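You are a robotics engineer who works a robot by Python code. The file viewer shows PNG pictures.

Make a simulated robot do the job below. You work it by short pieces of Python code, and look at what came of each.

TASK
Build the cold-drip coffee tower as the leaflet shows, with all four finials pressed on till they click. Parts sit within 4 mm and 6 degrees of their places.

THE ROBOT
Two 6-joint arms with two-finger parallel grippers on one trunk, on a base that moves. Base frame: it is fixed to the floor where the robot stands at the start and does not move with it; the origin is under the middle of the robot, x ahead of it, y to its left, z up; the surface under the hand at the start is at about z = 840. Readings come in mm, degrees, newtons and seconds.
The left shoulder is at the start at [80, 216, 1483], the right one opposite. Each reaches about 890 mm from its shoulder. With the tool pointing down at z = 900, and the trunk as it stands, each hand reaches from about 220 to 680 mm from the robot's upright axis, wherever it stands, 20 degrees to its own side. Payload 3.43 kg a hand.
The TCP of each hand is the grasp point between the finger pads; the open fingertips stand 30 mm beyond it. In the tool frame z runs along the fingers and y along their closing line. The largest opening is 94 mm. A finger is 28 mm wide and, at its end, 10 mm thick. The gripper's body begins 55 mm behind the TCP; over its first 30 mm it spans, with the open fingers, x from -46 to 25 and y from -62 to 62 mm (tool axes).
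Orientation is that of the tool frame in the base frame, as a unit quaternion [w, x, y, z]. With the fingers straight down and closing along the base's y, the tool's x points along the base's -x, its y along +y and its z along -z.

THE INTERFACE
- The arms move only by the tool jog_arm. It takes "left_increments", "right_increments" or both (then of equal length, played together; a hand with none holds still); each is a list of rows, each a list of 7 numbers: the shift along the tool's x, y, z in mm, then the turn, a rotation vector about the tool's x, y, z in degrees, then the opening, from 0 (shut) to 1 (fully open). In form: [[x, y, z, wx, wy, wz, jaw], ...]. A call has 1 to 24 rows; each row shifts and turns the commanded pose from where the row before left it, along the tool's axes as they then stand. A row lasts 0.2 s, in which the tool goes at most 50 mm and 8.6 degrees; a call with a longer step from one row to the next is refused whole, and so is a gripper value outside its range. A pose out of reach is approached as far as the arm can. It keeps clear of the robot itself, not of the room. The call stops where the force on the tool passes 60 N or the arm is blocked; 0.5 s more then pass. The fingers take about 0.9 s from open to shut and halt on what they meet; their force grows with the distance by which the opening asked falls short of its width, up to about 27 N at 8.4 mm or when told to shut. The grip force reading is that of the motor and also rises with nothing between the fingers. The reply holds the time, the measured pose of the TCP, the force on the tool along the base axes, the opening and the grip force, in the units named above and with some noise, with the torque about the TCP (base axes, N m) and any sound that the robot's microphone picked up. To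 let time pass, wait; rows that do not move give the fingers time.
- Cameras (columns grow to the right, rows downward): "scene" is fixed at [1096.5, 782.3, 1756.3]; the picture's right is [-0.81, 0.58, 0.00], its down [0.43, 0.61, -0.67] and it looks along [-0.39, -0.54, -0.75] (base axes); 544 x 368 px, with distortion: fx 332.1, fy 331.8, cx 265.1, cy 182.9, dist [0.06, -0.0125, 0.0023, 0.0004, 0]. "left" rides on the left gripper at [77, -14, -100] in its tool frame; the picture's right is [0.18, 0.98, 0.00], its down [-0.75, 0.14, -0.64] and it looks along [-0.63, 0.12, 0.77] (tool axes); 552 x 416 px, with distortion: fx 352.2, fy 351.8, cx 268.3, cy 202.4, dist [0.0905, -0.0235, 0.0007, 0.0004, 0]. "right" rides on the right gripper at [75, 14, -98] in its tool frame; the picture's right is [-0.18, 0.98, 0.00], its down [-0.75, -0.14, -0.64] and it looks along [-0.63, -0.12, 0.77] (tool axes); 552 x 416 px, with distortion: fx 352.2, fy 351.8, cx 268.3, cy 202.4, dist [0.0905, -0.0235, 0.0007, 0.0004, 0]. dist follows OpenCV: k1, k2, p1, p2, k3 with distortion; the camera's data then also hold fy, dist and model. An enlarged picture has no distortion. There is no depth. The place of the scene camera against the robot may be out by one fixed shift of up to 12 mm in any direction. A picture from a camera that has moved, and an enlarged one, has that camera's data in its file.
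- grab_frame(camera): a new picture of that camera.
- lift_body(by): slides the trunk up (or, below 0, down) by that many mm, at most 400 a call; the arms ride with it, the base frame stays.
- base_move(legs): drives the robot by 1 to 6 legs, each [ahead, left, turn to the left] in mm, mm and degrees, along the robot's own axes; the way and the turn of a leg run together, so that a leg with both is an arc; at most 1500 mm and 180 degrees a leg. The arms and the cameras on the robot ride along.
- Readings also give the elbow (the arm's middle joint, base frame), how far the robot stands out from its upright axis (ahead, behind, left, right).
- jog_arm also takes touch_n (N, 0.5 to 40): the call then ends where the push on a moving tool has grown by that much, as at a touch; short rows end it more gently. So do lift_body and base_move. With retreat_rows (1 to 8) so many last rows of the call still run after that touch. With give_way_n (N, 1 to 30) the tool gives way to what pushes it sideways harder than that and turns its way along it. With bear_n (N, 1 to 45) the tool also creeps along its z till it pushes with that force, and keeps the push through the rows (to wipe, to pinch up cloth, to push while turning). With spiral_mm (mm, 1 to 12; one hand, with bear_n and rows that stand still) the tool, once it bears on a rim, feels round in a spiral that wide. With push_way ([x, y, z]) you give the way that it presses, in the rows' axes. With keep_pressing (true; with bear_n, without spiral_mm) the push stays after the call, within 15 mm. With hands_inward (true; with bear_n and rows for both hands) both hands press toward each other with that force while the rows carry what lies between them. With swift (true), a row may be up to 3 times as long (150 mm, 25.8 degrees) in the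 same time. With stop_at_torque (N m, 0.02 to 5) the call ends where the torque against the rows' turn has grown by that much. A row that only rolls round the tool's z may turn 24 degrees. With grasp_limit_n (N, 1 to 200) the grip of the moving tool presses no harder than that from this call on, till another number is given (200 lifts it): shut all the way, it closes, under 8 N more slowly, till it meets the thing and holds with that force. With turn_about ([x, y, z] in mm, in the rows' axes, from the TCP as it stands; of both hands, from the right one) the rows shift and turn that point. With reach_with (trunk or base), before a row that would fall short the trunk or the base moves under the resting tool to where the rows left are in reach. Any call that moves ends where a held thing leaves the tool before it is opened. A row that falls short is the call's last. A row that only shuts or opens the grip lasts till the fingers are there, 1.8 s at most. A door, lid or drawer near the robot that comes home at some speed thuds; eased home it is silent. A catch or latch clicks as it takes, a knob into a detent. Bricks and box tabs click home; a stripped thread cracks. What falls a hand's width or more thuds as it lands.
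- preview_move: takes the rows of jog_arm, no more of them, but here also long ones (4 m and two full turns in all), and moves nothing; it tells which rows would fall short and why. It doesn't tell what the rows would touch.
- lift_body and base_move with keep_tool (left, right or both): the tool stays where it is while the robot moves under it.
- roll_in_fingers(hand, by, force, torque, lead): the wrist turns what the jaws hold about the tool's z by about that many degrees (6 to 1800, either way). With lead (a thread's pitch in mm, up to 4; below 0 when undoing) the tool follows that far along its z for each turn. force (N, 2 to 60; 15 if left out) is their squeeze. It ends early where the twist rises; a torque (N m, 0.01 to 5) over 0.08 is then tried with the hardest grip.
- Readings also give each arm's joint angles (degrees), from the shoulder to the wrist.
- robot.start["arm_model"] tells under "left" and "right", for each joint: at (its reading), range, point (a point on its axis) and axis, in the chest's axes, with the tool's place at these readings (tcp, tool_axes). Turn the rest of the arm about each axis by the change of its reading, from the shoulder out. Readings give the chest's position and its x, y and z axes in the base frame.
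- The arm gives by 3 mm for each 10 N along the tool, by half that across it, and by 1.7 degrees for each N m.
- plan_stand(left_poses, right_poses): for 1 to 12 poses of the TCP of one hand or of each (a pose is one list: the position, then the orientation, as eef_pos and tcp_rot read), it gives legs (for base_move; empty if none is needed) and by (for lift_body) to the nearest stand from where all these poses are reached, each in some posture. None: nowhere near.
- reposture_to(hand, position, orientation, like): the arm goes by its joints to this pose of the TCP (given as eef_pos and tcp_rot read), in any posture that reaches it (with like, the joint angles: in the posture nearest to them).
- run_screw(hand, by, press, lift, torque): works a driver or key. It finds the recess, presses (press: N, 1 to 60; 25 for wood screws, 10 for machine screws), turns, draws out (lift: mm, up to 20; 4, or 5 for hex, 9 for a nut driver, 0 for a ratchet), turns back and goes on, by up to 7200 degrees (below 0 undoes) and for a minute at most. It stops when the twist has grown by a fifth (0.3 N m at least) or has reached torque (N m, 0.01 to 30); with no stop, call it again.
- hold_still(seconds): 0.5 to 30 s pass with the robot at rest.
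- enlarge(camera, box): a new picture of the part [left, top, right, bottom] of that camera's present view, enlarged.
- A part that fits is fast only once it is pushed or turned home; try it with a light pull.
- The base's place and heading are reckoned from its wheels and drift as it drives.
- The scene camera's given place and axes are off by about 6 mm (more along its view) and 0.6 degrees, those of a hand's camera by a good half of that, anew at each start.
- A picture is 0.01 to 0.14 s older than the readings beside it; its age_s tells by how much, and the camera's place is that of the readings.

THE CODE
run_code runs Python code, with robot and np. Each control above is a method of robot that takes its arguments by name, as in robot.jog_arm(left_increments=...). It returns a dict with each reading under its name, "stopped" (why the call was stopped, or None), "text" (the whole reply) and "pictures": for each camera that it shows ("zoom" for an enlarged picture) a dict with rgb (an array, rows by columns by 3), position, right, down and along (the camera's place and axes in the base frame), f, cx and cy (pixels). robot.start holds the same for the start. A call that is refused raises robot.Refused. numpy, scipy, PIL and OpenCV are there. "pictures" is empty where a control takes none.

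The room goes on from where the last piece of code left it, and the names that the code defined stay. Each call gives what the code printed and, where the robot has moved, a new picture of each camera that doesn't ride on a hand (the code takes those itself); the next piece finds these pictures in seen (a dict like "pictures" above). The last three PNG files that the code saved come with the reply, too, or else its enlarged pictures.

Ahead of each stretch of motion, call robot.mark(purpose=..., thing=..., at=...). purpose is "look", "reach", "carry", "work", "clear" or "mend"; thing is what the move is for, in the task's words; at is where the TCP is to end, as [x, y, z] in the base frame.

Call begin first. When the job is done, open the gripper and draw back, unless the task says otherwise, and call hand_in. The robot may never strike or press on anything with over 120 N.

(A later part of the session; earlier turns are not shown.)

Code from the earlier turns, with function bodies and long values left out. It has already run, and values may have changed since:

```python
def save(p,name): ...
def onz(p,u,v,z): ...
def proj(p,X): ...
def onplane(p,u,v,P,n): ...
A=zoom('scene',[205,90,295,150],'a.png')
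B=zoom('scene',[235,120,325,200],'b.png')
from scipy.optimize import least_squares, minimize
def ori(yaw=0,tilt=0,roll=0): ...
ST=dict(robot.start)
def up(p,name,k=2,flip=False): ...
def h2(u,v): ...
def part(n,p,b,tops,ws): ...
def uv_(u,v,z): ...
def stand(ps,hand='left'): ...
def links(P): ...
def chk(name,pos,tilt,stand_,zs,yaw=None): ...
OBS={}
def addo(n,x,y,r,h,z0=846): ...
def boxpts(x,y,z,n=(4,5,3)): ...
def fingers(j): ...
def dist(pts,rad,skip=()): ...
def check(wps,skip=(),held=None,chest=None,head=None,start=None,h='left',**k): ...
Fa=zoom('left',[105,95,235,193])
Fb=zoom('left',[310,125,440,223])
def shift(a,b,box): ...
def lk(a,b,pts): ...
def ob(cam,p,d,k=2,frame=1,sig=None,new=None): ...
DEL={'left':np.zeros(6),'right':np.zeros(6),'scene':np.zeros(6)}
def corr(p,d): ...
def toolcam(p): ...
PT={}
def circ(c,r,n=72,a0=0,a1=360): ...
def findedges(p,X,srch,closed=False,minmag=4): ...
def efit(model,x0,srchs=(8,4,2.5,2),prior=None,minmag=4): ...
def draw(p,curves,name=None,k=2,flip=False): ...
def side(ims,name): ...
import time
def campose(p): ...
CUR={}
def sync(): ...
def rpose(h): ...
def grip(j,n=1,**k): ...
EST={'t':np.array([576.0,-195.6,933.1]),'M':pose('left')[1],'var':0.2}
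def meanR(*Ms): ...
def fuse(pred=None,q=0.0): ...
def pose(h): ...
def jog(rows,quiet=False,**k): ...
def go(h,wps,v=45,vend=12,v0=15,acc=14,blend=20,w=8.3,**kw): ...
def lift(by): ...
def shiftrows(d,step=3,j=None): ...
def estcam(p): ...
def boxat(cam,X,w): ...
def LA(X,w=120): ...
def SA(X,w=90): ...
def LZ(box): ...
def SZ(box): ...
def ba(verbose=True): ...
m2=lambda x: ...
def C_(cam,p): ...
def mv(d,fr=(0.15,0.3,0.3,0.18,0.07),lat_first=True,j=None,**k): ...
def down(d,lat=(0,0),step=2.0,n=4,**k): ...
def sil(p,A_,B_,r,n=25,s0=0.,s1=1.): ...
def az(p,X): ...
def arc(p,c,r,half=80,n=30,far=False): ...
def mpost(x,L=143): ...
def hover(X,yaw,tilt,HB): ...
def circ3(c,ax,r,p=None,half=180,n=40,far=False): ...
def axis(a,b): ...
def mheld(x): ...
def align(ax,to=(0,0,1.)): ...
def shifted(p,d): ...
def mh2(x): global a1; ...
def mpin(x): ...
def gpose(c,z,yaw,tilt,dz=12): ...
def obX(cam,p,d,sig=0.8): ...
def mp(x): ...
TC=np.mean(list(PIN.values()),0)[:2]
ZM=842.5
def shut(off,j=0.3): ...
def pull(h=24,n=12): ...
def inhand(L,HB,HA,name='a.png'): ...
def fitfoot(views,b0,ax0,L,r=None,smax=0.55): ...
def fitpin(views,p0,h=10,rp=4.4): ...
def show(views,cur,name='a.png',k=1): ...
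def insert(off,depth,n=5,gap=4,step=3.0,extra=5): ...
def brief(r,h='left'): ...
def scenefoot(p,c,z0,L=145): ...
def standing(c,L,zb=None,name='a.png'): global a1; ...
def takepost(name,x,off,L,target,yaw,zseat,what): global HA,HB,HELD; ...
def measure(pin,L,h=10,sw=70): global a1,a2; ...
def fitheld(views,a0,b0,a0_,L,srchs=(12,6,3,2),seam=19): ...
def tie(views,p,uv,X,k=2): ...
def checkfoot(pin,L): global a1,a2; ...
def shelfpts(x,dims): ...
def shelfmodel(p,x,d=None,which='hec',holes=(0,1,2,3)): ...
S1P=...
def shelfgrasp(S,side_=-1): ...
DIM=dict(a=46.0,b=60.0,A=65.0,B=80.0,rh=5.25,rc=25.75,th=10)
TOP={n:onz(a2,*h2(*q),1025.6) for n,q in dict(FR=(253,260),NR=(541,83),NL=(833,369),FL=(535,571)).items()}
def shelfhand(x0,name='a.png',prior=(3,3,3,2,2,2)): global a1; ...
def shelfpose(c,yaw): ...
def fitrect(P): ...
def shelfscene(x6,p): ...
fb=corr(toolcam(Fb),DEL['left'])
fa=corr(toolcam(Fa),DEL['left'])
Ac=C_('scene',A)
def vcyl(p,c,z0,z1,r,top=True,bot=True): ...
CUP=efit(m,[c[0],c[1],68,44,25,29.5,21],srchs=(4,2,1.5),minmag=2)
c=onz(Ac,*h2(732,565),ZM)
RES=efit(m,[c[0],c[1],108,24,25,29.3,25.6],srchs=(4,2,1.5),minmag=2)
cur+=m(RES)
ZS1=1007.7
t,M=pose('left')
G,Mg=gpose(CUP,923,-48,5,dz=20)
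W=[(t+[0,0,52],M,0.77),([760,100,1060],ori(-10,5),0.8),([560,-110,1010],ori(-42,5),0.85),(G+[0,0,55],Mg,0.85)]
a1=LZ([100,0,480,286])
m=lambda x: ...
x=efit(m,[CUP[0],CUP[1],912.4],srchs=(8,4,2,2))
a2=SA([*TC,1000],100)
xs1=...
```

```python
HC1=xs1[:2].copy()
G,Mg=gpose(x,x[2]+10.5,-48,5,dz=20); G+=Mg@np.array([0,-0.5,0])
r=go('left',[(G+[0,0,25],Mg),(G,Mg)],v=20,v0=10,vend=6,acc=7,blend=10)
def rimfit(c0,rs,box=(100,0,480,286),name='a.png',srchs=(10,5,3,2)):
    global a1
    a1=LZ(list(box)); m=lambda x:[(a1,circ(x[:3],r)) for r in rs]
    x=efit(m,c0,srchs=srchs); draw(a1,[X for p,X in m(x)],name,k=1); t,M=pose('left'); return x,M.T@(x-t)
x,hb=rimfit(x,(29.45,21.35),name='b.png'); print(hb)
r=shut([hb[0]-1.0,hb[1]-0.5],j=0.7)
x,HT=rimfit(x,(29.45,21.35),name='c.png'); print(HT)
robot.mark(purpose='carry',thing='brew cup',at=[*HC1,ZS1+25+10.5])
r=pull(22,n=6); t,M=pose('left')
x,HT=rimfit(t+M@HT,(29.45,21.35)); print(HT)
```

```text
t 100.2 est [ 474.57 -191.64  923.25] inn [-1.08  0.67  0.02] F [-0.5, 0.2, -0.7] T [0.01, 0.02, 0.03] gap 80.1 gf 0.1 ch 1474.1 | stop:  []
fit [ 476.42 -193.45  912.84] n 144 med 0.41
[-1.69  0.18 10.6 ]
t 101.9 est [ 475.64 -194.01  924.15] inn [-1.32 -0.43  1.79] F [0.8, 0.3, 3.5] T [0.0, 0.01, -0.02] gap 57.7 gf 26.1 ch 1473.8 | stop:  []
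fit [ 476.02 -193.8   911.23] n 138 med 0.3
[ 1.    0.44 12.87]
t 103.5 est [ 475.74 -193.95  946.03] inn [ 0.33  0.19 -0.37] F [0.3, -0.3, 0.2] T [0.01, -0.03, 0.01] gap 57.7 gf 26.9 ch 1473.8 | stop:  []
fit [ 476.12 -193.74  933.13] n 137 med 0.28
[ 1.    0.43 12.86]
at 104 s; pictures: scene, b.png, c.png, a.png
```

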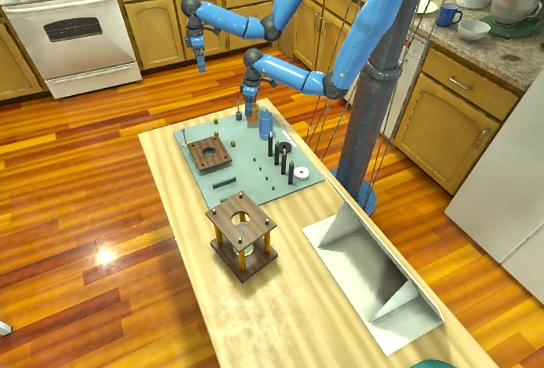

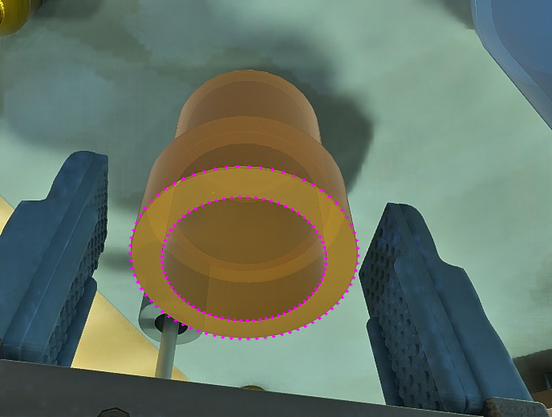

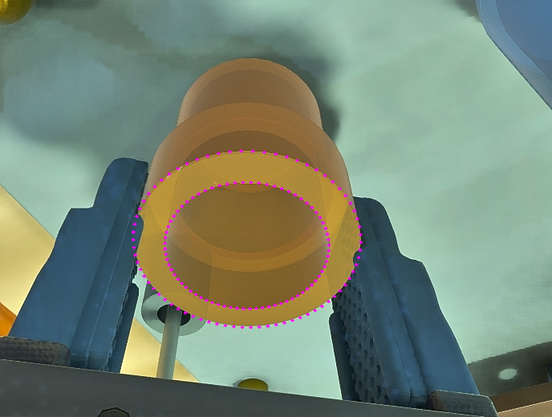

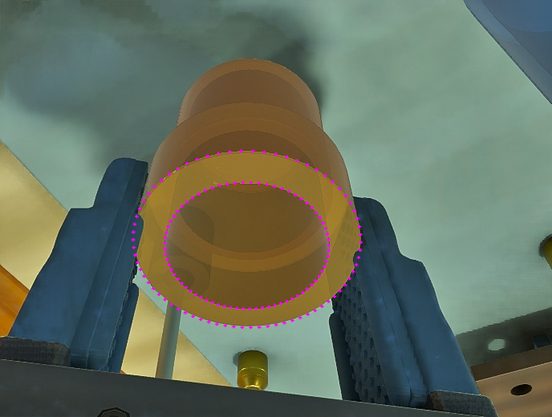

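```python
t,M=pose('left'); HA=M.T@np.array([0,0,1.]); OBS.pop('cup')
def ringpts(c,ax,r,n=8):
    u=np.cross(ax,[0,1,0.]); u/=np.linalg.norm(u); v=np.cross(ax,u); a=np.linspace(0,2*np.pi,n,endpoint=False)[:,None]; return c+r*(np.cos(a)*u+np.sin(a)*v)
HELD=(np.r_[ringpts(HT-HA*70,HA,25),ringpts(HT-HA*25,HA,30)],0)
H,Mh=hover([*HC1,ZS1+69+12],10,5,HT)
W=[(t+[8,0,45],M),([590,-150,1025],ori(-38,5)),([745,30,1095],ori(-12,5)),([835,220,1124],ori(6,5)),(H+[0,-8,20],Mh),(H,Mh)]
check(W,held=HELD,blend=16)
r=go('left',W,vend=6,blend=16); time.sleep(0.8)
a1=LZ([130,0,430,226]); a2=SA([*HC1,1030],80); up(a1,'a.png'); up(a2,'b.png')
```

```text
rows 19 ikerr 2.2 {'arm': (87, 'needle', 0), 'body': (39, 'needle', 0), 'cam': (86, 'res', 0), 'fing': (39, 'needle', 1), 'held': (11, 'sh1', 18)} J4 64.0 98.0 J6min -115.0 qend [  32.76   44.53    0.     63.68    0.28 -103.22   -3.08]
t 107.7 est [ 853.26  312.49 1103.72] inn [ 1.9  -1.28  2.12] F [-0.5, 0.7, -0.1] T [0.02, 0.01, 0.01] gap 57.7 gf 26.7 ch 1475.0 | stop:  []
at 108 s; pictures: scene, a.png, b.png
```

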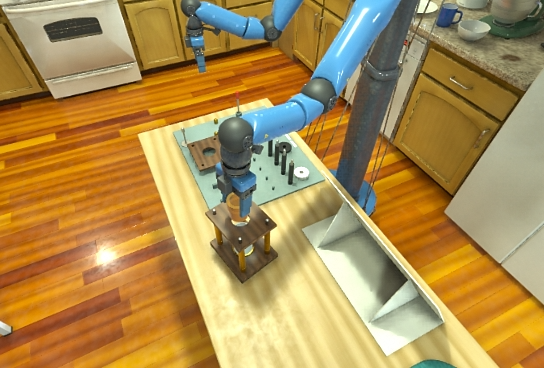

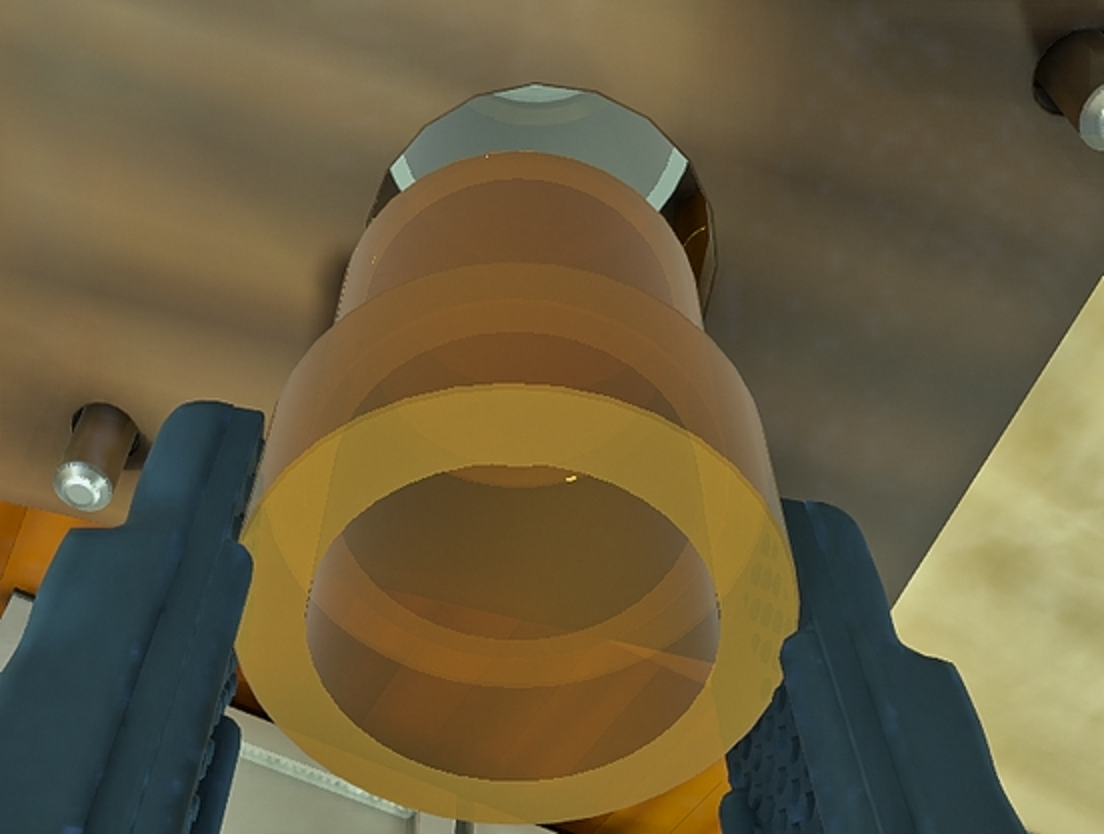

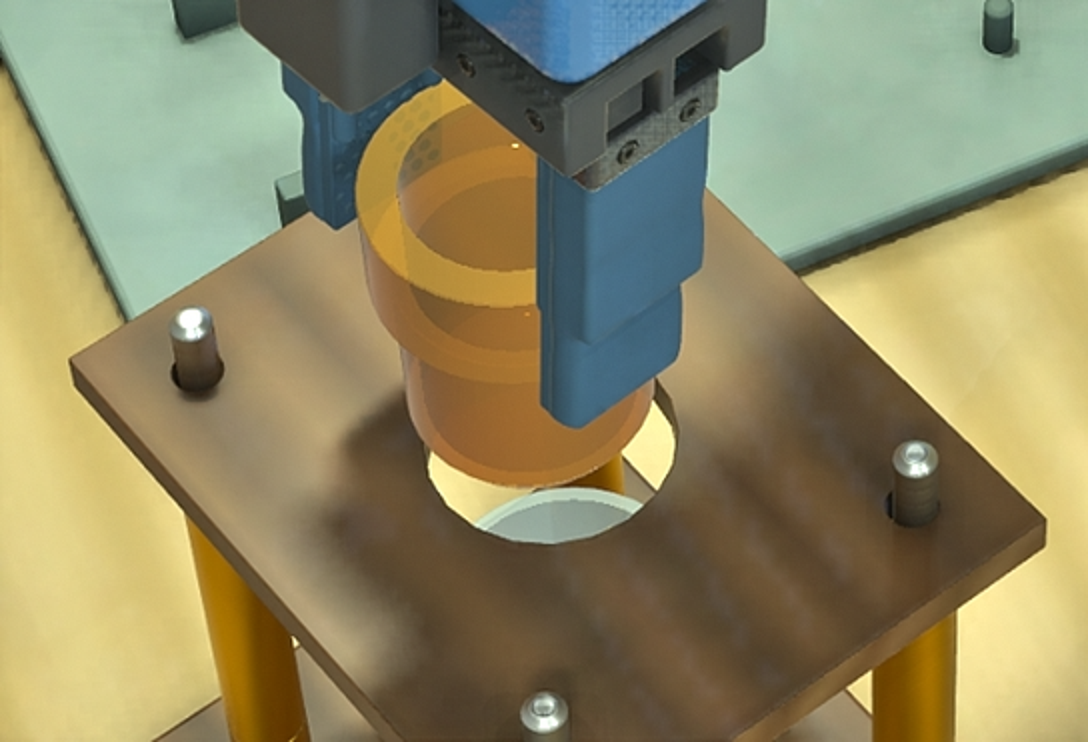

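```python
def twocirc(views,c0,r,halves,srchs=(10,5,3,2),prior=(3,3,3,.3),minmag=3):
    m=lambda x:[arc(p,x[:3],x[3],h,40) for p,h in zip(views,halves)]
    x=efit(m,[*c0,r],srchs=srchs,prior=prior,minmag=minmag); return x,m(x)
t,M=pose('left')
xh_,c1=twocirc([a1,a2],[*HC1,ZS1],25.75,(80,80))
xb_,c2=twocirc([a1,a2],t+M@(HT-HA*69),24.8,(75,80))
xt_=efit(lambda x:[(a1,circ(x,r)) for r in (29.45,21.35)]+[arc(a2,x,r,70) for r in (29.45,21.35)],t+M@HT,srchs=(6,3,2))
show([a1,a2],c1+c2); off=xh_[:3]-xb_[:3]; print(off,xt_-xb_[:3])
```

```text
fit [ 851.67  315.18 1008.42   25.74] n 82 med 0.41
fit [ 853.37  313.24 1025.86   25.03] n 83 med 0.25
fit [ 853.31  313.   1090.89] n 167 med 0.42
[ -1.71   1.93 -17.44] [-0.06 -0.24 65.03]
at 108 s; pictures: a.png
```

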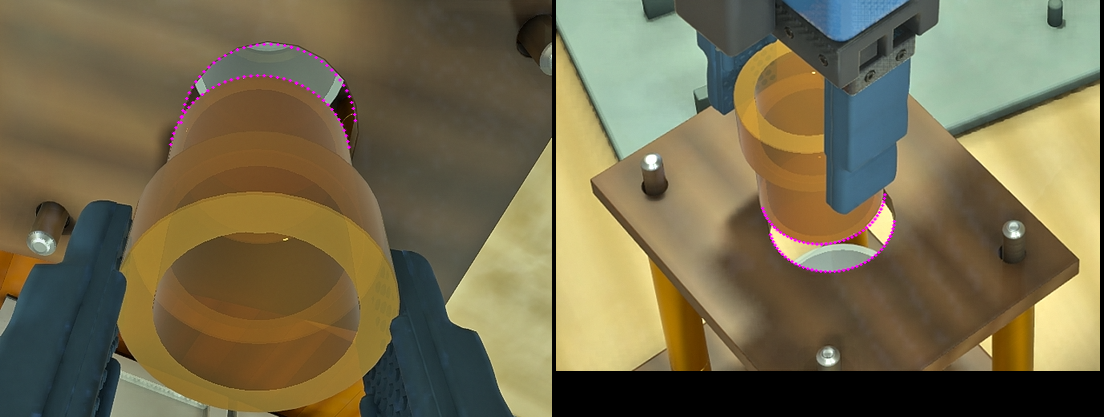

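```python
pFR=onz(a2,*h2(191,320),1025.6); print(pFR-TOP['FR'], onz(a2,*h2(915,454),1025.6)-TOP['NL'])
print('hand pin',onz(a1,*h2(83,487),1025.6)-pFR)
h1=efit(lambda x:[arc(a1,[*x,ZS1],25.75,95,60)],xh_[:2],srchs=(3,2),minmag=2); h2_=efit(lambda x:[arc(a2,[*x,ZS1],25.75,110,60)],xh_[:2],srchs=(3,2))
b1=efit(lambda x:[arc(a1,[*x,1025.6],25,85,60)],xb_[:2],srchs=(3,2)); b2=efit(lambda x:[arc(a2,[*x,1025.6],25,85,60)],xb_[:2],srchs=(3,2))
print(h1-b1,h2_-b2); draw(a1,[circ([*h1,ZS1],25.75)],'a.png',k=2)
```

```text
[0.32 0.41 0.  ] [ 0.1  -0.09  0.  ]
hand pin [-1.13  0.96  0.  ]
fit [851.6  315.65] n 57 med 0.41
fit [851.57 314.61] n 58 med 0.19
fit [853.4  313.29] n 60 med 0.11
fit [853.71 312.56] n 57 med 0.21
[-1.81  2.36] [-2.14  2.05]
at 108 s; pictures: a.png
```

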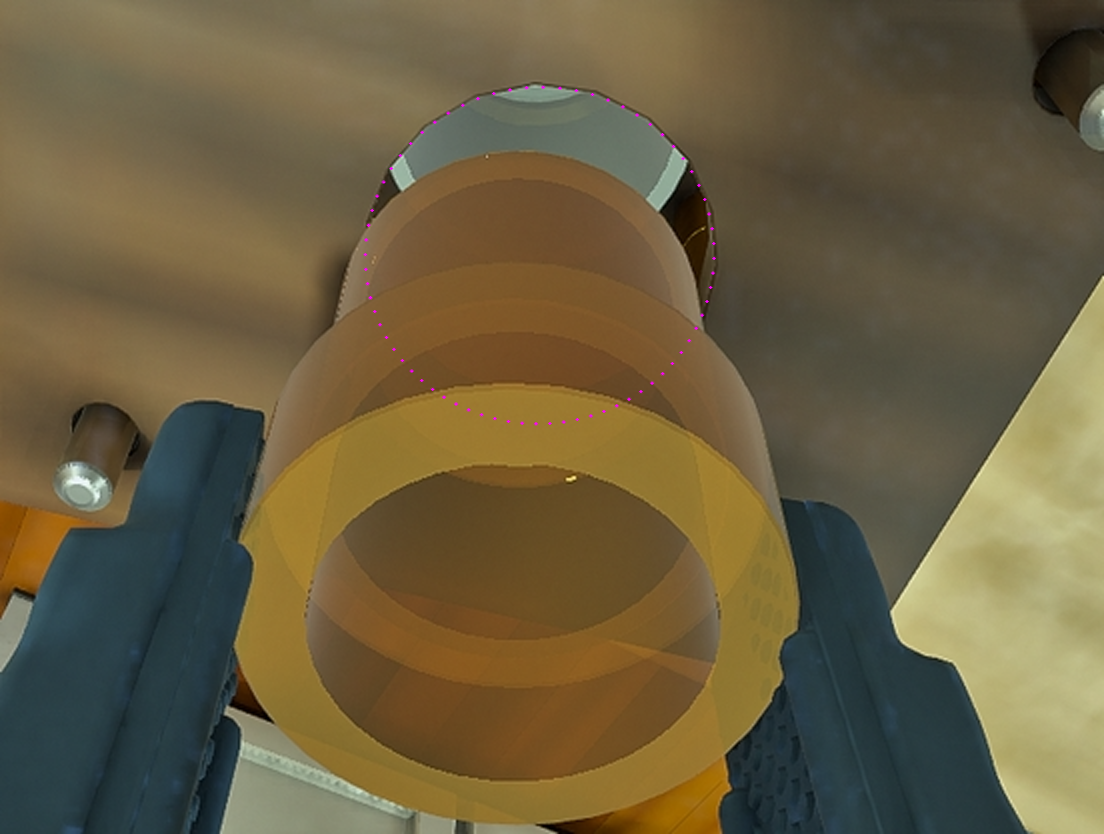

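```python
r=insert([-1.95,2.2,-14],44.5,n=4,step=3.3,extra=3)
a1=LZ([130,0,430,226]); a2=SA([*HC1,1030],80); side([a1['rgb'],a2['rgb']],'a.png')
t,M=pose('left'); xt_=efit(lambda x:[(a1,circ(x,r)) for r in (29.45,21.35)]+[arc(a2,x,r,70) for r in (29.45,21.35)],t+M@HT,srchs=(6,3,2))
```

```text
t 112.5 est [ 851.07  313.75 1046.88] inn None F [0.4, -1.0, 0.0] T [-0.05, 0.02, -0.02] gap 57.7 gf 26.4 ch 1475.0 | stop: stopped in row 20 (left hand): the force on the tool changed by as much as was asked []
past the top by 42.8 of 44.5
fit [ 851.52  314.48 1033.31] n 170 med 0.55
at 112 s; pictures: scene, a.png
```

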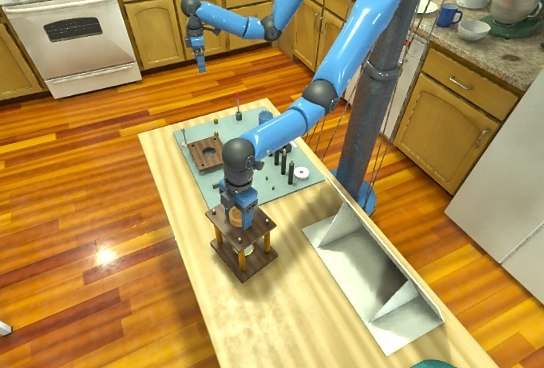

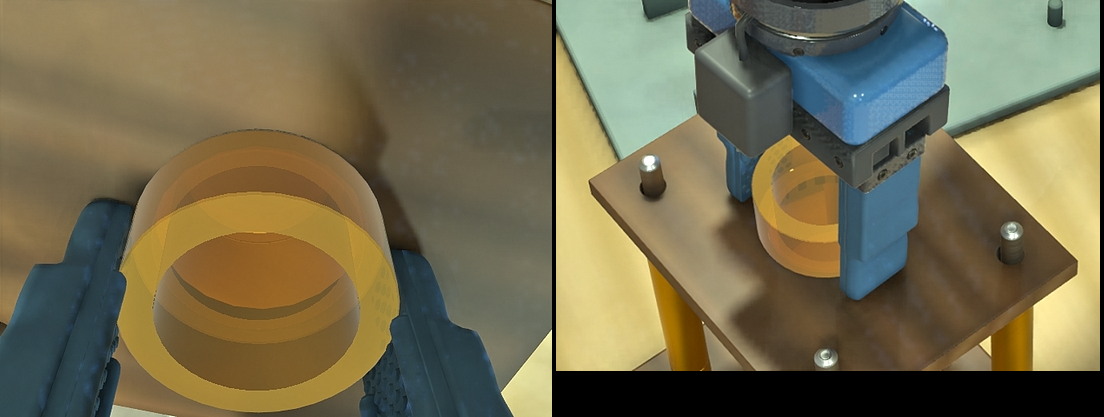

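```python
CUPC=xt_.copy(); OBS['cupT']=np.array([*CUPC[:2],30,1007,1034.])
t,M=pose('left')
robot.mark(purpose='clear',thing='brew cup',at=(t+[0,0,35]).tolist())
r=grip(0.82); t,M=pose('left')
TF=18; FT=np.array([*PT['ft'][:2],928.3])
def tipgrasp(top,engage,yaw,tilt):
    "pose with the middle of the engaged length on the pads' centre line"
    Mg=ori(yaw,tilt); c=np.array(top)-[0,0,engage/2]; return c-Mg@np.array([0,-0.5*-1,30-engage/2/np.cos(np.radians(tilt))]),Mg
G,Mg=tipgrasp(FT,14.5,-38,TF); print(G)
W=[(t+[0,0,42],M,0.82),([840,150,1085],ori(-2,10),0.6),(G+[5,50,85],Mg,0.4),(G+[0,0,65],Mg,0.4)]
check(W,blend=16); check([(G,Mg,0.4)],start=(G+[0,0,30],Mg),chest=np.array(ST['chest position'])-[0,0,35],skip=('filter',))
```

```text
t 113.2 est [ 850.83  314.53 1046.76] inn [-0.48  1.54 -0.26] F [-0.7, 0.2, 1.5] T [-0.08, 0.01, -0.03] gap 76.7 gf 0.1 ch 1475.0 | stop:  ['left_mean force: [0.13, -0.11, 1.09]']
[ 771.57 -234.22  942.33]
rows 16 ikerr 0.0 {'arm': (113, 'leaflet', 0), 'body': (80, 'cupT', 0), 'cam': (107, 'cupT', 0), 'fing': (8, 'cupT', 0)} J4 46.0 79.0 J6min -103.0 qend [-18.93  43.89   0.    46.03  -0.16 -71.93   0.55]
rows 3 ikerr 0.0 {'arm': (150, 's1', 2), 'body': (111, 's1', 2), 'cam': (110, 's1', 2), 'fing': (44, 's1', 2)} J4 37.0 44.0 J6min -70.0 qend [-18.93  45.6    0.    37.33  -0.17 -64.93   0.57]
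at 113 s; pictures: scene
```

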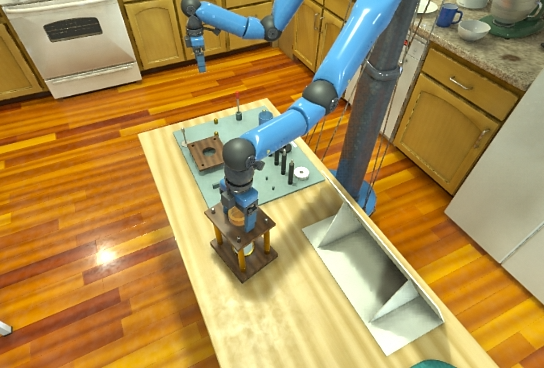

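```python
robot.mark(purpose='reach',thing='filter',at=G.tolist())
r=go('left',W,vend=10,blend=16); r=lift(-35); time.sleep(0.6)
a1=LA(FT-[0,0,35],220); a2=SA(FT-[0,0,40],70)
def filt(views,c0,srchs=(10,5,3,2),dims=(6.9,20.5,20.7,82),free=False):
    def m(x):
        d=x[3:] if free else dims; tp=x[:3]; o=[]
        for p in views:
            o+=sil(p,tp-[0,0,d[1]],tp-[0,0,2],d[0],12)+[arc(p,tp-[0,0,d[1]],d[0],80,16),arc(p,tp-[0,0,1.6],d[0],80,16,far=True)]+sil(p,tp-[0,0,78],tp-[0,0,d[1]+6],3,12)+[arc(p,tp-[0,0,d[3]],d[2],70,30,far=True)]
        return o
    x=efit(m,[*c0,*dims] if free else c0,srchs=srchs,prior=[3,3,3,.5,2,1,2] if free else [3,3,3]); return x,m(x)
x,cur=filt([a1,a2],FT,free=True); show([a1,a2],cur,k=1)
```

```text
t 116.9 est [ 771.71 -234.06 1005.37] inn [ 0.22  0.25 -2.98] F [-0.3, 0.4, -0.1] T [0.01, 0.06, 0.01] gap 37.6 gf 0.0 ch 1475.0 | stop:  []
t 118.0 est [ 772.58 -234.99  970.91] inn None F [0.6, 0.2, 0.5] T [0.01, 0.05, 0.02] gap 37.6 gf 0.0 ch 1439.0 | stop:  []
fit [ 777.59 -237.93  929.16    6.46   20.41   20.39   81.79] n 119 med 0.09
at 118 s; pictures: scene, a.png
```

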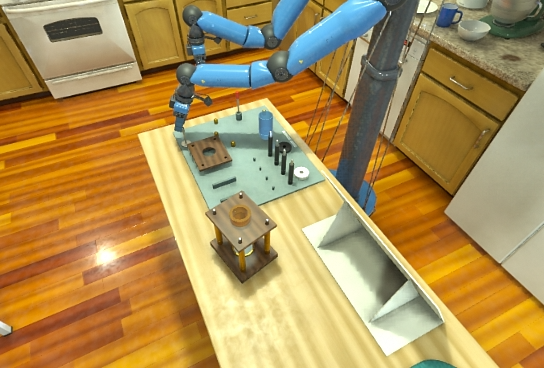

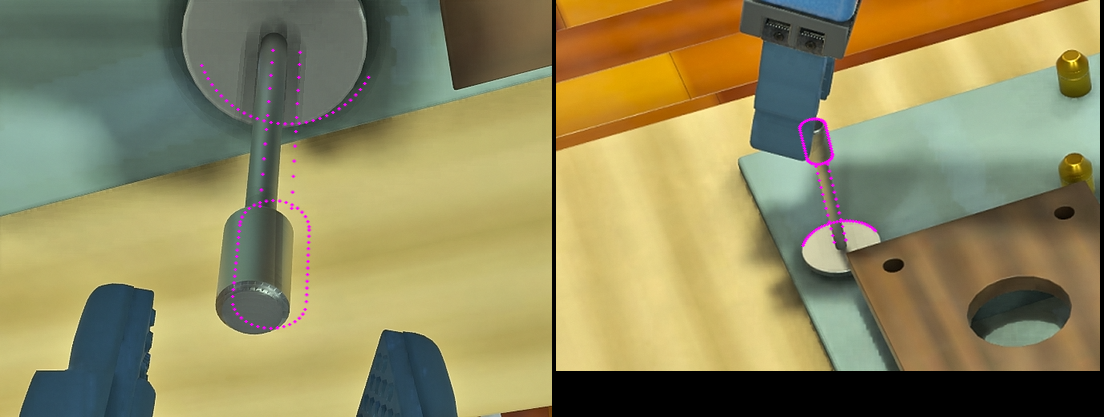

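```python
FD=(6.5,20.4,20.4,81.8); FT=x[:3].copy(); print(rpose('left')[0],CUR['pose'][0])
xh_,cur=filt([a1],onz(a1,252,310,929),dims=FD); dd=FT-xh_; print(dd); EST['t']+=dd*[1,1,.5]; EST['var']=0.15
G,Mg=tipgrasp(FT,14.5,-38,TF)
r=go('left',[(G+[0,0,12],Mg),(G,Mg)],v=12,v0=6,vend=5,acc=5,blend=6)
a1=LA(FT-[0,0,35],240); xh_,cur=filt([a1],FT,dims=FD); show([a1],cur,'b.png')
t,M=pose('left'); hb=M.T@(xh_-[0,0,7]-t); print(hb)
r=shut([hb[0],hb[1]-0.5],j=0.25); t,M=pose('left')
a1=LA(FT-[0,0,35],240); xh_,cur=filt([a1],xh_,dims=FD); HT=M.T@(xh_-t); print(HT); show([a1],cur,'a.png')
```

```text
[ 773.  -234.8  970.9] [ 772.16 -235.17  970.92]
fit [ 776.57 -240.63  930.35] n 106 med 0.1
[ 1.01  2.7  -1.19]
t 119.1 est [ 771.47 -234.9   942.95] inn [-1.04 -2.43 -0.7 ] F [-0.5, 1.7, 0.2] T [-0.02, 0.03, 0.04] gap 37.6 gf 0.1 ch 1439.0 | stop:  []
fit [ 776.89 -239.37  930.73] n 104 med 0.15
[-0.76 -0.18 20.45]
t 120.5 est [ 771.44 -236.33  943.21] inn [-0.71 -1.71  0.09] F [-1.0, 0.4, 0.7] T [0.0, -0.01, -0.02] gap 11.4 gf 26.6 ch 1439.0 | stop:  []
fit [ 776.94 -239.72  930.71] n 83 med 0.49
[-2.26  0.73 13.87]
at 121 s; pictures: scene, b.png, a.png
```

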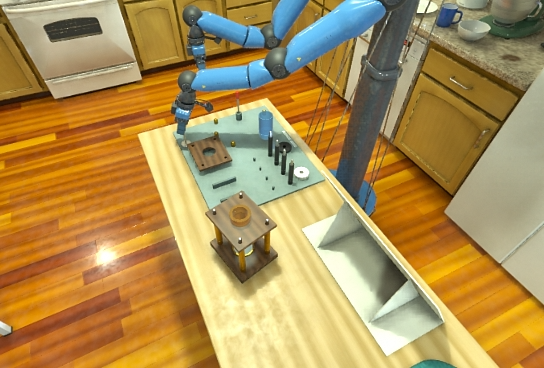

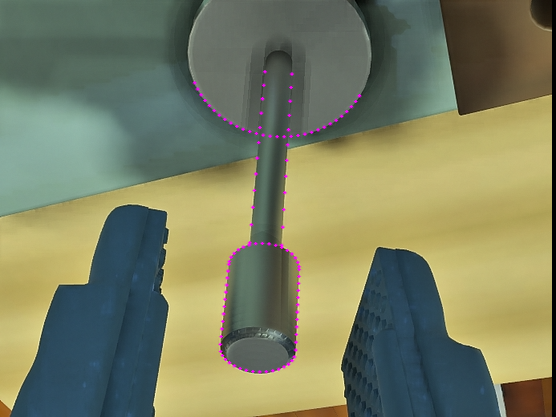

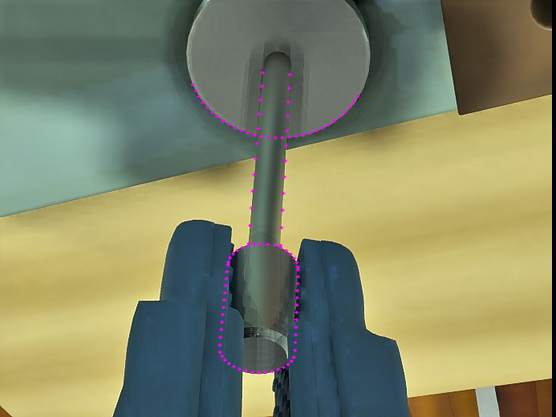

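```python
HA=M.T@np.array([0,0,1.]); OBS.pop('filter')
robot.mark(purpose='carry',thing='filter',at=hover([*CUPC[:2],1053],12,TF,HT)[0].tolist())
r=lift(40); t,M=pose('left')
a1=LA(t+M@HT-[0,0,35],240); xh_,cur=filt([a1],t+M@HT,dims=FD); print(M.T@(xh_-t)-HT); show([a1],cur,'c.png')
assert np.linalg.norm(M.T@(xh_-t)-HT)<2.5
HELD=(ringpts(HT-HA*86,HA,21),0)
H,Mh=hover([*CUPC[:2],1033.3+86+13],12,TF,HT)
W=[(t+[0,25,35],M),([815,60,1115],ori(-10,TF)),(H+[-2,-90,6],ori(6,TF)),(H,Mh)]
check(W,held=HELD,blend=20)
r=go('left',W,vend=6,blend=20); time.sleep(0.8); t,M=pose('left')
a1=LA(t+M@HT-[0,0,35],260); a2=SA([*CUPC[:2],1060],80); up(a1,'a.png'); up(a2,'b.png')
```

```text
t 121.6 est [ 770.48 -237.35  982.11] inn None F [0.3, -0.3, -0.9] T [-0.01, 0.0, -0.01] gap 11.4 gf 26.5 ch 1478.5 | stop:  []
fit [ 775.35 -240.32  970.19] n 82 med 0.35
[ 0.5  -0.05 -0.79]
rows 16 ikerr 0.0 {'arm': (122, 'leaflet', 15), 'body': (156, 'cupT', 15), 'cam': (158, 'needle', 0), 'fing': (79, 'cupT', 15), 'held': (12, 'cupT', 15)} J4 44.0 91.0 J6min -105.0 qend [  32.84   37.21    0.     82.88    0.39 -102.1    -1.1 ]
t 125.3 est [ 843.64  312.95 1145.18] inn [-2.45  0.75  0.55] F [-0.2, -0.6, -0.1] T [-0.02, -0.04, 0.03] gap 11.4 gf 26.6 ch 1478.6 | stop:  []
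at 125 s; pictures: scene, c.png, a.png, b.png
```

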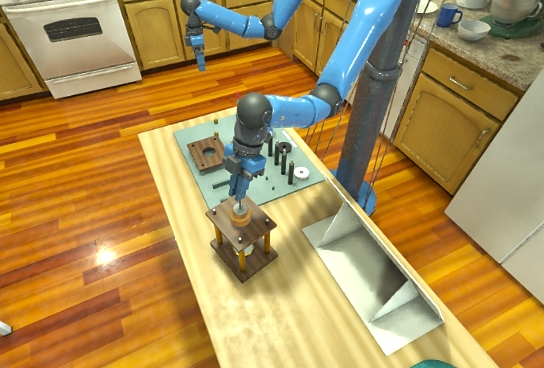

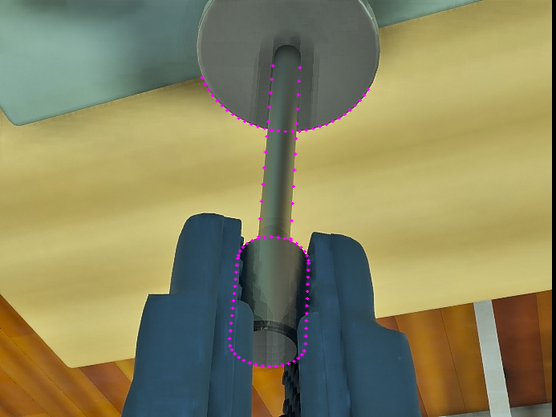

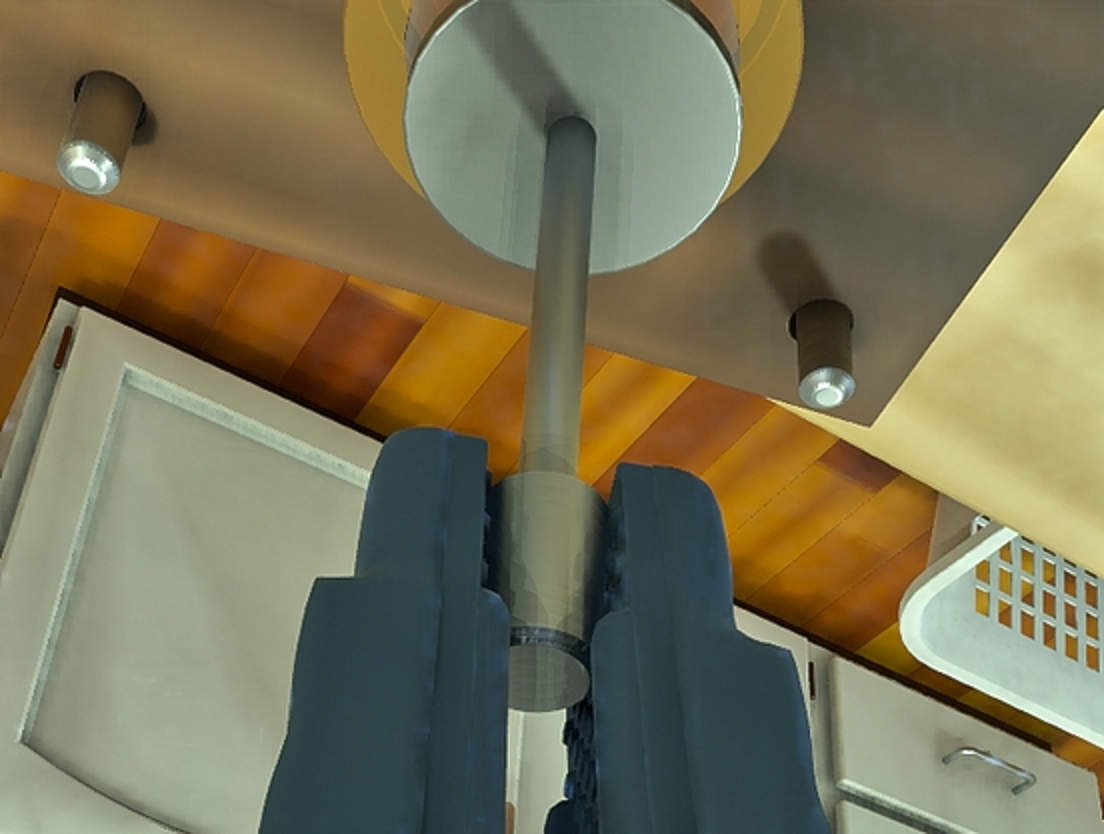

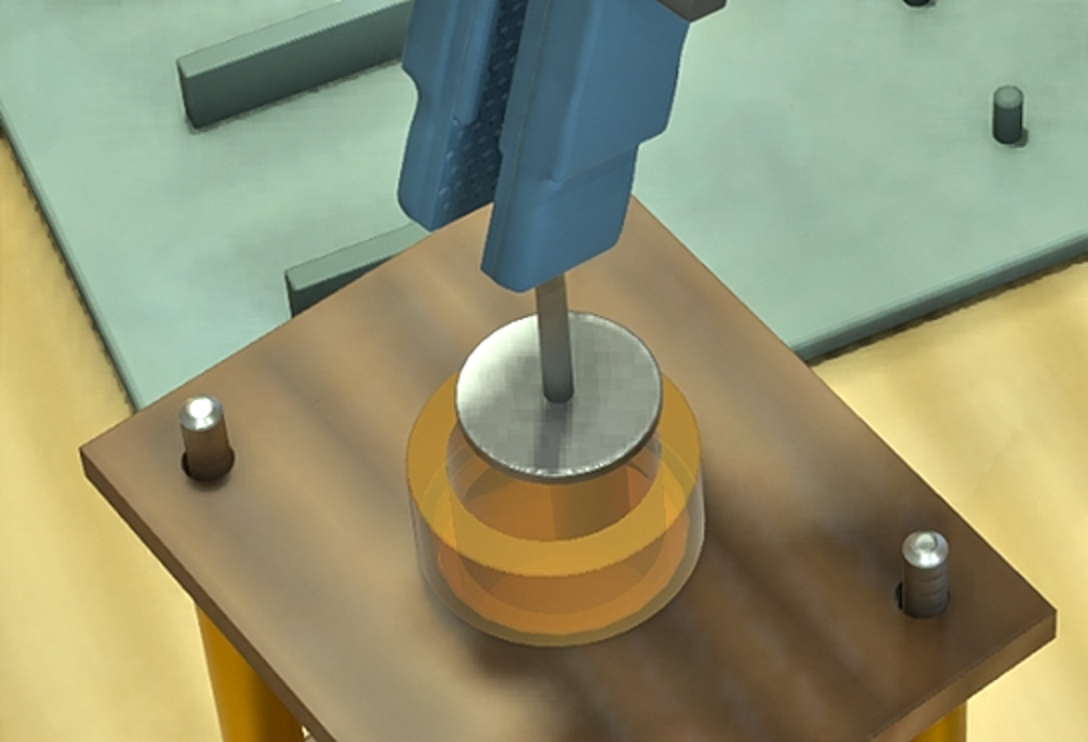

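```python
a4=SA([*TC,1000],100)
def pintop(p,X):
    m=lambda x:sil(p,[*x,X[2]-12],[*x,X[2]-2.6],4.45,10)+[arc(p,[*x,X[2]-2.0],4.4,90,20,far=True)]
    return efit(m,X[:2],srchs=(4,2,1.5),minmag=2.5)
TOP['FR'][:2]=onz(a2,*h2(201,408),1025.6)[:2]; TOP['NL'][:2]=onz(a2,*h2(926,544),1025.6)[:2]; print(TOP)
def tien(views,p,obs,k=2):
    f=lambda d:np.r_[np.concatenate([(proj(shifted(p,d),X)[0]-((np.array(uv)+.5)/k-.5))/0.7 for uv,X in obs]),d/1.0]
    s=least_squares(f,np.zeros(3)); dd=s.x; print('tie',dd,s.fun[:-3])
    for v in views: v['position']=v['position']+dd
    EST['t']=EST['t']+dd; EST['var']=0.1
tien([a1],a1,[((88,172),TOP['FR']),((827,394),TOP['FL'])])
t,M=pose('left')
m=lambda x:[(a2,circ(x,29.45,40,-20,150)),(a2,circ(x,21.35,40,0,120)),(a1,circ(x,29.45,12,70,110)),(a1,circ(x,29.45,12,-90,-50))]
xr=efit(m,CUPC,srchs=(5,3,2)); c1=m(xr)
m=lambda x:[(a2,circ(x[:3],x[3],40,150,330)),(a1,circ(x[:3],x[3],50,-110,130))]
xd=efit(m,[*(t+M@(HT-HA*81.8)),20.4],srchs=(10,5,3,2)); c2=m(xd)
xk,c3=filt([a1],t+M@HT,dims=FD)
show([a1,a2],c1+c2); print(xr-xd[:3],xk-xd[:3])
```

```text
{'FR': array([ 901.46,  258.23, 1025.6 ]), 'NR': array([ 809.86,  251.15, 1025.6 ]), 'NL': array([ 800.05,  371.46, 1025.6 ]), 'FL': array([ 892.09,  378.09, 1025.6 ])}
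tie [-1.14 -0.63  0.59] [-0.85  0.89  0.91 -1.04]
fit [ 851.38  314.56 1032.92] n 100 med 0.16
fit [ 849.21  314.56 1051.53   20.33] n 83 med 0.16
fit [ 851.08  315.14 1130.94] n 78 med 0.25
[  2.18  -0.01 -18.61] [ 1.87  0.58 79.41]
at 125 s; pictures: a.png
```

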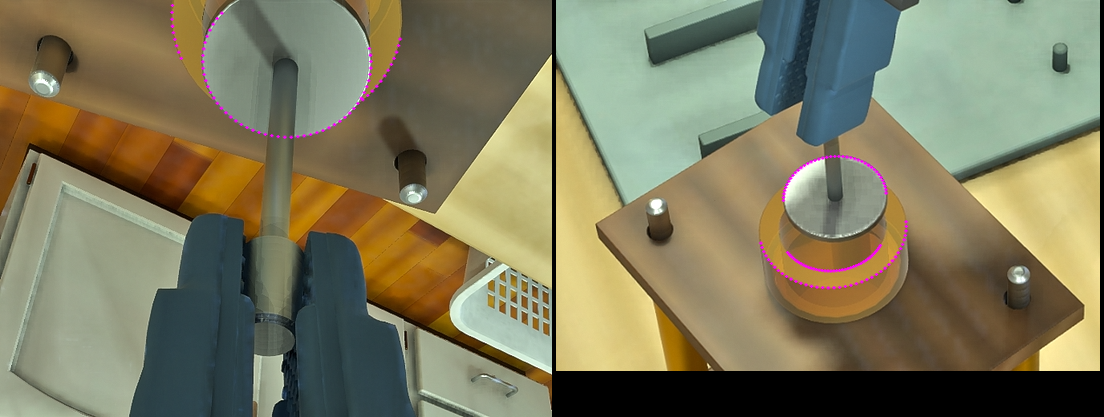

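```python
M=EST['M']; z0=EST['t'][2]
ds=[(1.2,0,-3),(0.95,0,-4),(0,0,-3),(0,0,-2.5),(0,0,-2.5),(0,0,-3)]+[(0,0,-5)]*11+[(0,0,-3)]*2+[(0,0,-2)]*4
r=jog([list(M.T@np.array(d))+[0,0,0,0] for d in ds],touch_n=4); print(z0-EST['t'][2])
a1=LZ([130,0,430,226]); a2=SA([*CUPC[:2],1030],70); side([a1['rgb'],a2['rgb']],'a.png')
```

```text
t 130.1 est [ 845.86  313.3  1067.27] inn None F [0.4, 0.5, 1.0] T [-0.01, 0.07, -0.03] gap 11.4 gf 26.9 ch 1477.6 | stop: stopped in row 22 (left hand): the force on the tool changed by as much as was asked []
78.49970269000914
at 130 s; pictures: scene, a.png
```

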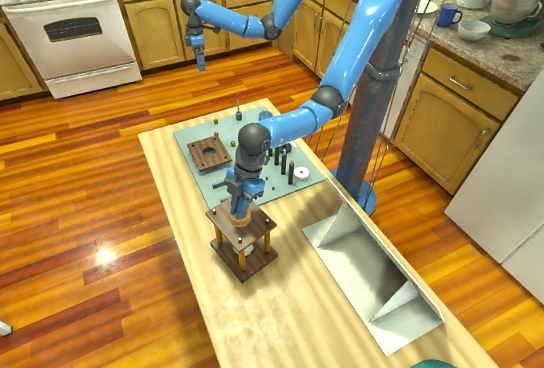

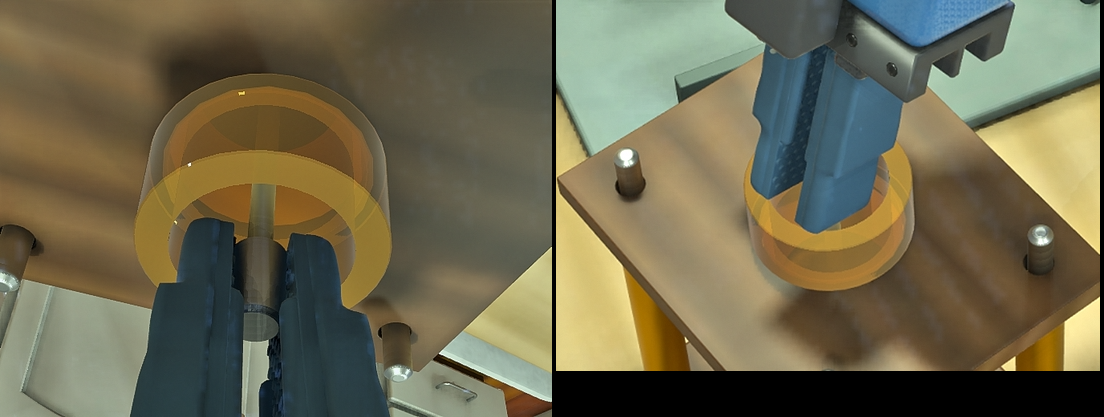

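```python
t,M=pose('left')
robot.mark(purpose='clear',thing='filter',at=(t+[0,0,35]).tolist())
r=grip(0.21)
a3=SA([495,130,855],70); up(a3,'a.png')
def lidfit(p,c,r0):
    m=lambda x:[(p,circ([x[0],x[1],x[2]],x[3],40,az(p,x)+100,az(p,x)+260)),(p,circ([x[0],x[1],x[2]],x[4],30)),arc(p,[x[0],x[1],x[2]-x[5]],x[3],70)]
    x=efit(m,[c[0],c[1],c[2],r0,7.5,11],srchs=(5,3,2),prior=[3,3,.01,2,1,3]); return x,m(x)
Bc=C_('scene',B)
WL,c1=lidfit(Bc,onz(Bc,*h2(742,483),860),28); BL,c2=lidfit(Bc,onz(Bc,*h2(584,244),860),29)
draw(Bc,[X for p,X in c1+c2],'b.png')
```

```text
t 130.8 est [ 845.52  313.44 1067.85] inn [-0.69  0.26  1.15] F [-0.1, 0.4, 3.2] T [-0.01, -0.03, 0.0] gap 19.9 gf 0.2 ch 1477.7 | stop:  ['left_mean force: [-0.09, 0.07, 1.45]']
fit [501.51 173.12 860.    27.89   7.84  11.77] n 105 med 0.06
fit [467.49  23.21 860.    29.14   7.31  12.47] n 94 med 0.07
at 131 s; pictures: scene, a.png, b.png
```

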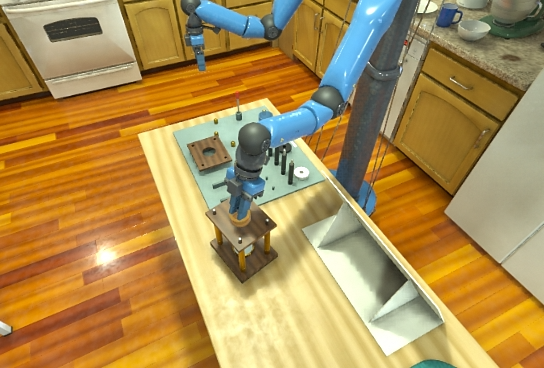

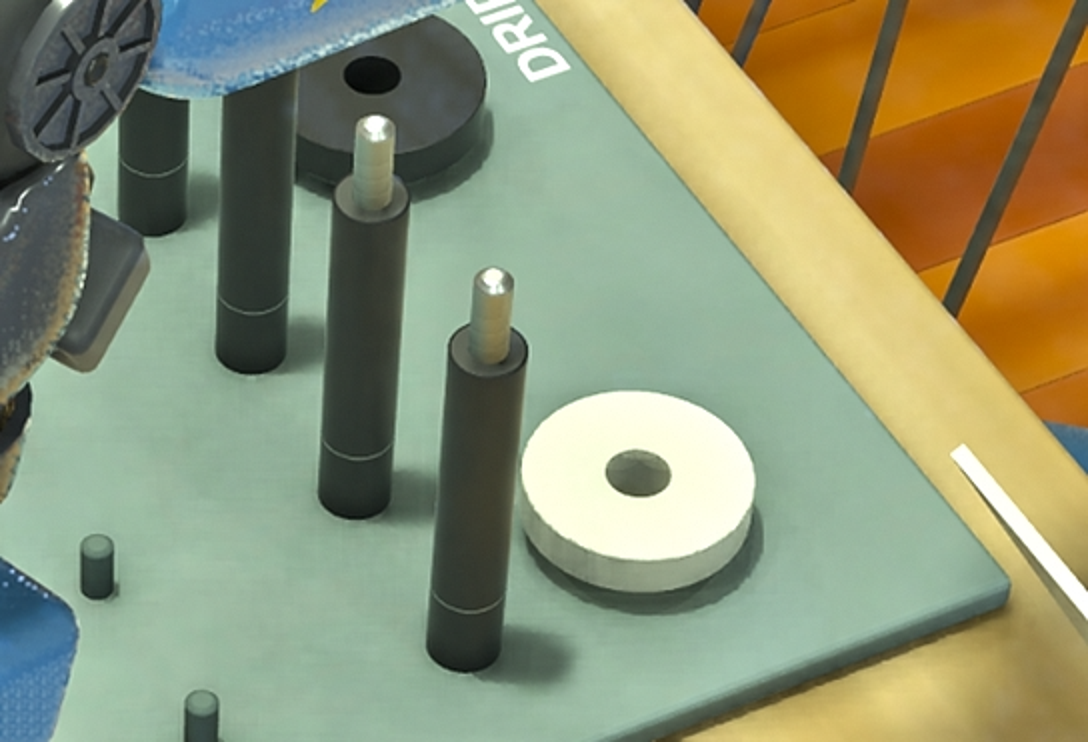

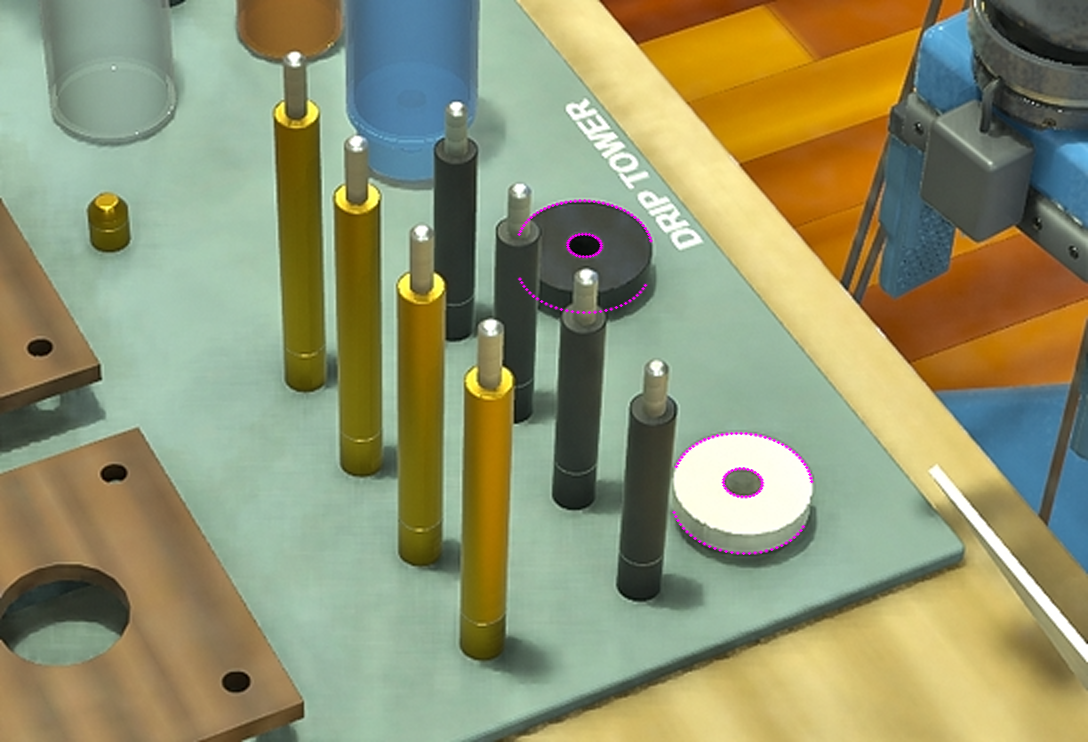

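```python
OBS['knob']=np.array([*CUPC[:2],7,1007,1055.]); OBS['white'][:2]=WL[:2]; OBS['white'][4]=861; OBS['black'][:2]=BL[:2]; OBS['black'][4]=861
for i in range(4): OBS[f'd{i}'][:2]=PT[f'd{i}'][:2]; OBS[f'd{i}'][4]=966
t,M=pose('left'); TL=8
G,Mg=tipgrasp([*WL[:2],860],10,6,TL); print(G)
W=[(t+[0,0,36],M,0.21),([720,270,1085],ori(10,15),0.5),(G+[18,4,132],ori(6,10),0.8),(G+[0,0,105],Mg,0.8),(G+[0,0,45],Mg,0.8)]
check(W,blend=14); check([(G,Mg,0.8)],start=(G+[0,0,45],Mg),skip=('white',))
```

```text
[498.11 172.26 879.71]
rows 14 ikerr 0.0 {'arm': (72, 'd0', 13), 'body': (20, 'd1', 13), 'cam': (106, 'leaflet', 3), 'fing': (3, 'knob', 0)} J4 77.0 130.0 J6min -109.0 qend [ 17.87 -22.56   0.   118.96  -1.07 -88.47   7.68]
rows 3 ikerr 0.0 {'arm': (40, 'd0', 2), 'body': (2, 'd1', 2), 'cam': (105, 'd1', 2), 'fing': (23, 'd1', 1)} J4 111.0 117.0 J6min -86.0 qend [ 17.87 -22.03   0.   110.51  -1.09 -80.56   7.83]
at 131 s; pictures: none, as the robot has not moved
```

```python
TL=10; G,Mg=tipgrasp([*WL[:2],860],10,-9.5,TL); print(G)
W=[(t+[0,0,36],M,0.21),([720,270,1085],ori(6,15),0.5),(G+[18,4,132],ori(-8,10),0.8),(G+[0,0,105],Mg,0.8),(G+[0,0,45],Mg,0.8)]
check(W,blend=14); check([(G,Mg,0.8)],start=(G+[0,0,45],Mg),skip=('white',))
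robot.mark(purpose='reach',thing='white lid',at=G.tolist())
r=go('left',W,vend=8,blend=14); time.sleep(0.6)
a1=LZ([130,0,430,226]); a2=SA([*WL[:2],860],70)
m=lambda x:[(a1,circ(x[:3],x[3])),(a1,circ(x[:3],x[4],30))]+[(a2,circ(x[:3],x[3],30,az(a2,x)+100,az(a2,x)+260)),(a2,circ(x[:3],x[4],30))]
x=efit(m,[*WL[:2],860,27.9,7.8],srchs=(14,8,4,2)); show([a1,a2],m(x)); up(a1,'b.png')
```

```text
[497.16 173.34 879.54]
rows 14 ikerr 0.0 {'arm': (74, 'd0', 13), 'body': (26, 'd0', 13), 'cam': (101, 'leaflet', 3), 'fing': (3, 'knob', 0)} J4 77.0 131.0 J6min -109.0 qend [ 20.55 -23.84   0.   119.57   1.81 -85.9  -10.43]
rows 3 ikerr 0.0 {'arm': (44, 'd0', 2), 'body': (15, 'd0', 1), 'cam': (119, 'd0', 2), 'fing': (36, 'd0', 0)} J4 111.0 117.0 J6min -84.0 qend [ 20.55 -23.23   0.   111.08   1.84 -78.02 -10.68]
t 134.3 est [496.27 173.19 925.47] inn [-1.34 -0.24  1.41] F [0.6, -0.3, 0.7] T [0.02, -0.02, 0.0] gap 77.6 gf 0.1 ch 1477.7 | stop:  []
fit [503.37 173.94 861.87  27.6    7.93] n 148 med 0.31
at 134 s; pictures: scene, a.png, b.png
```

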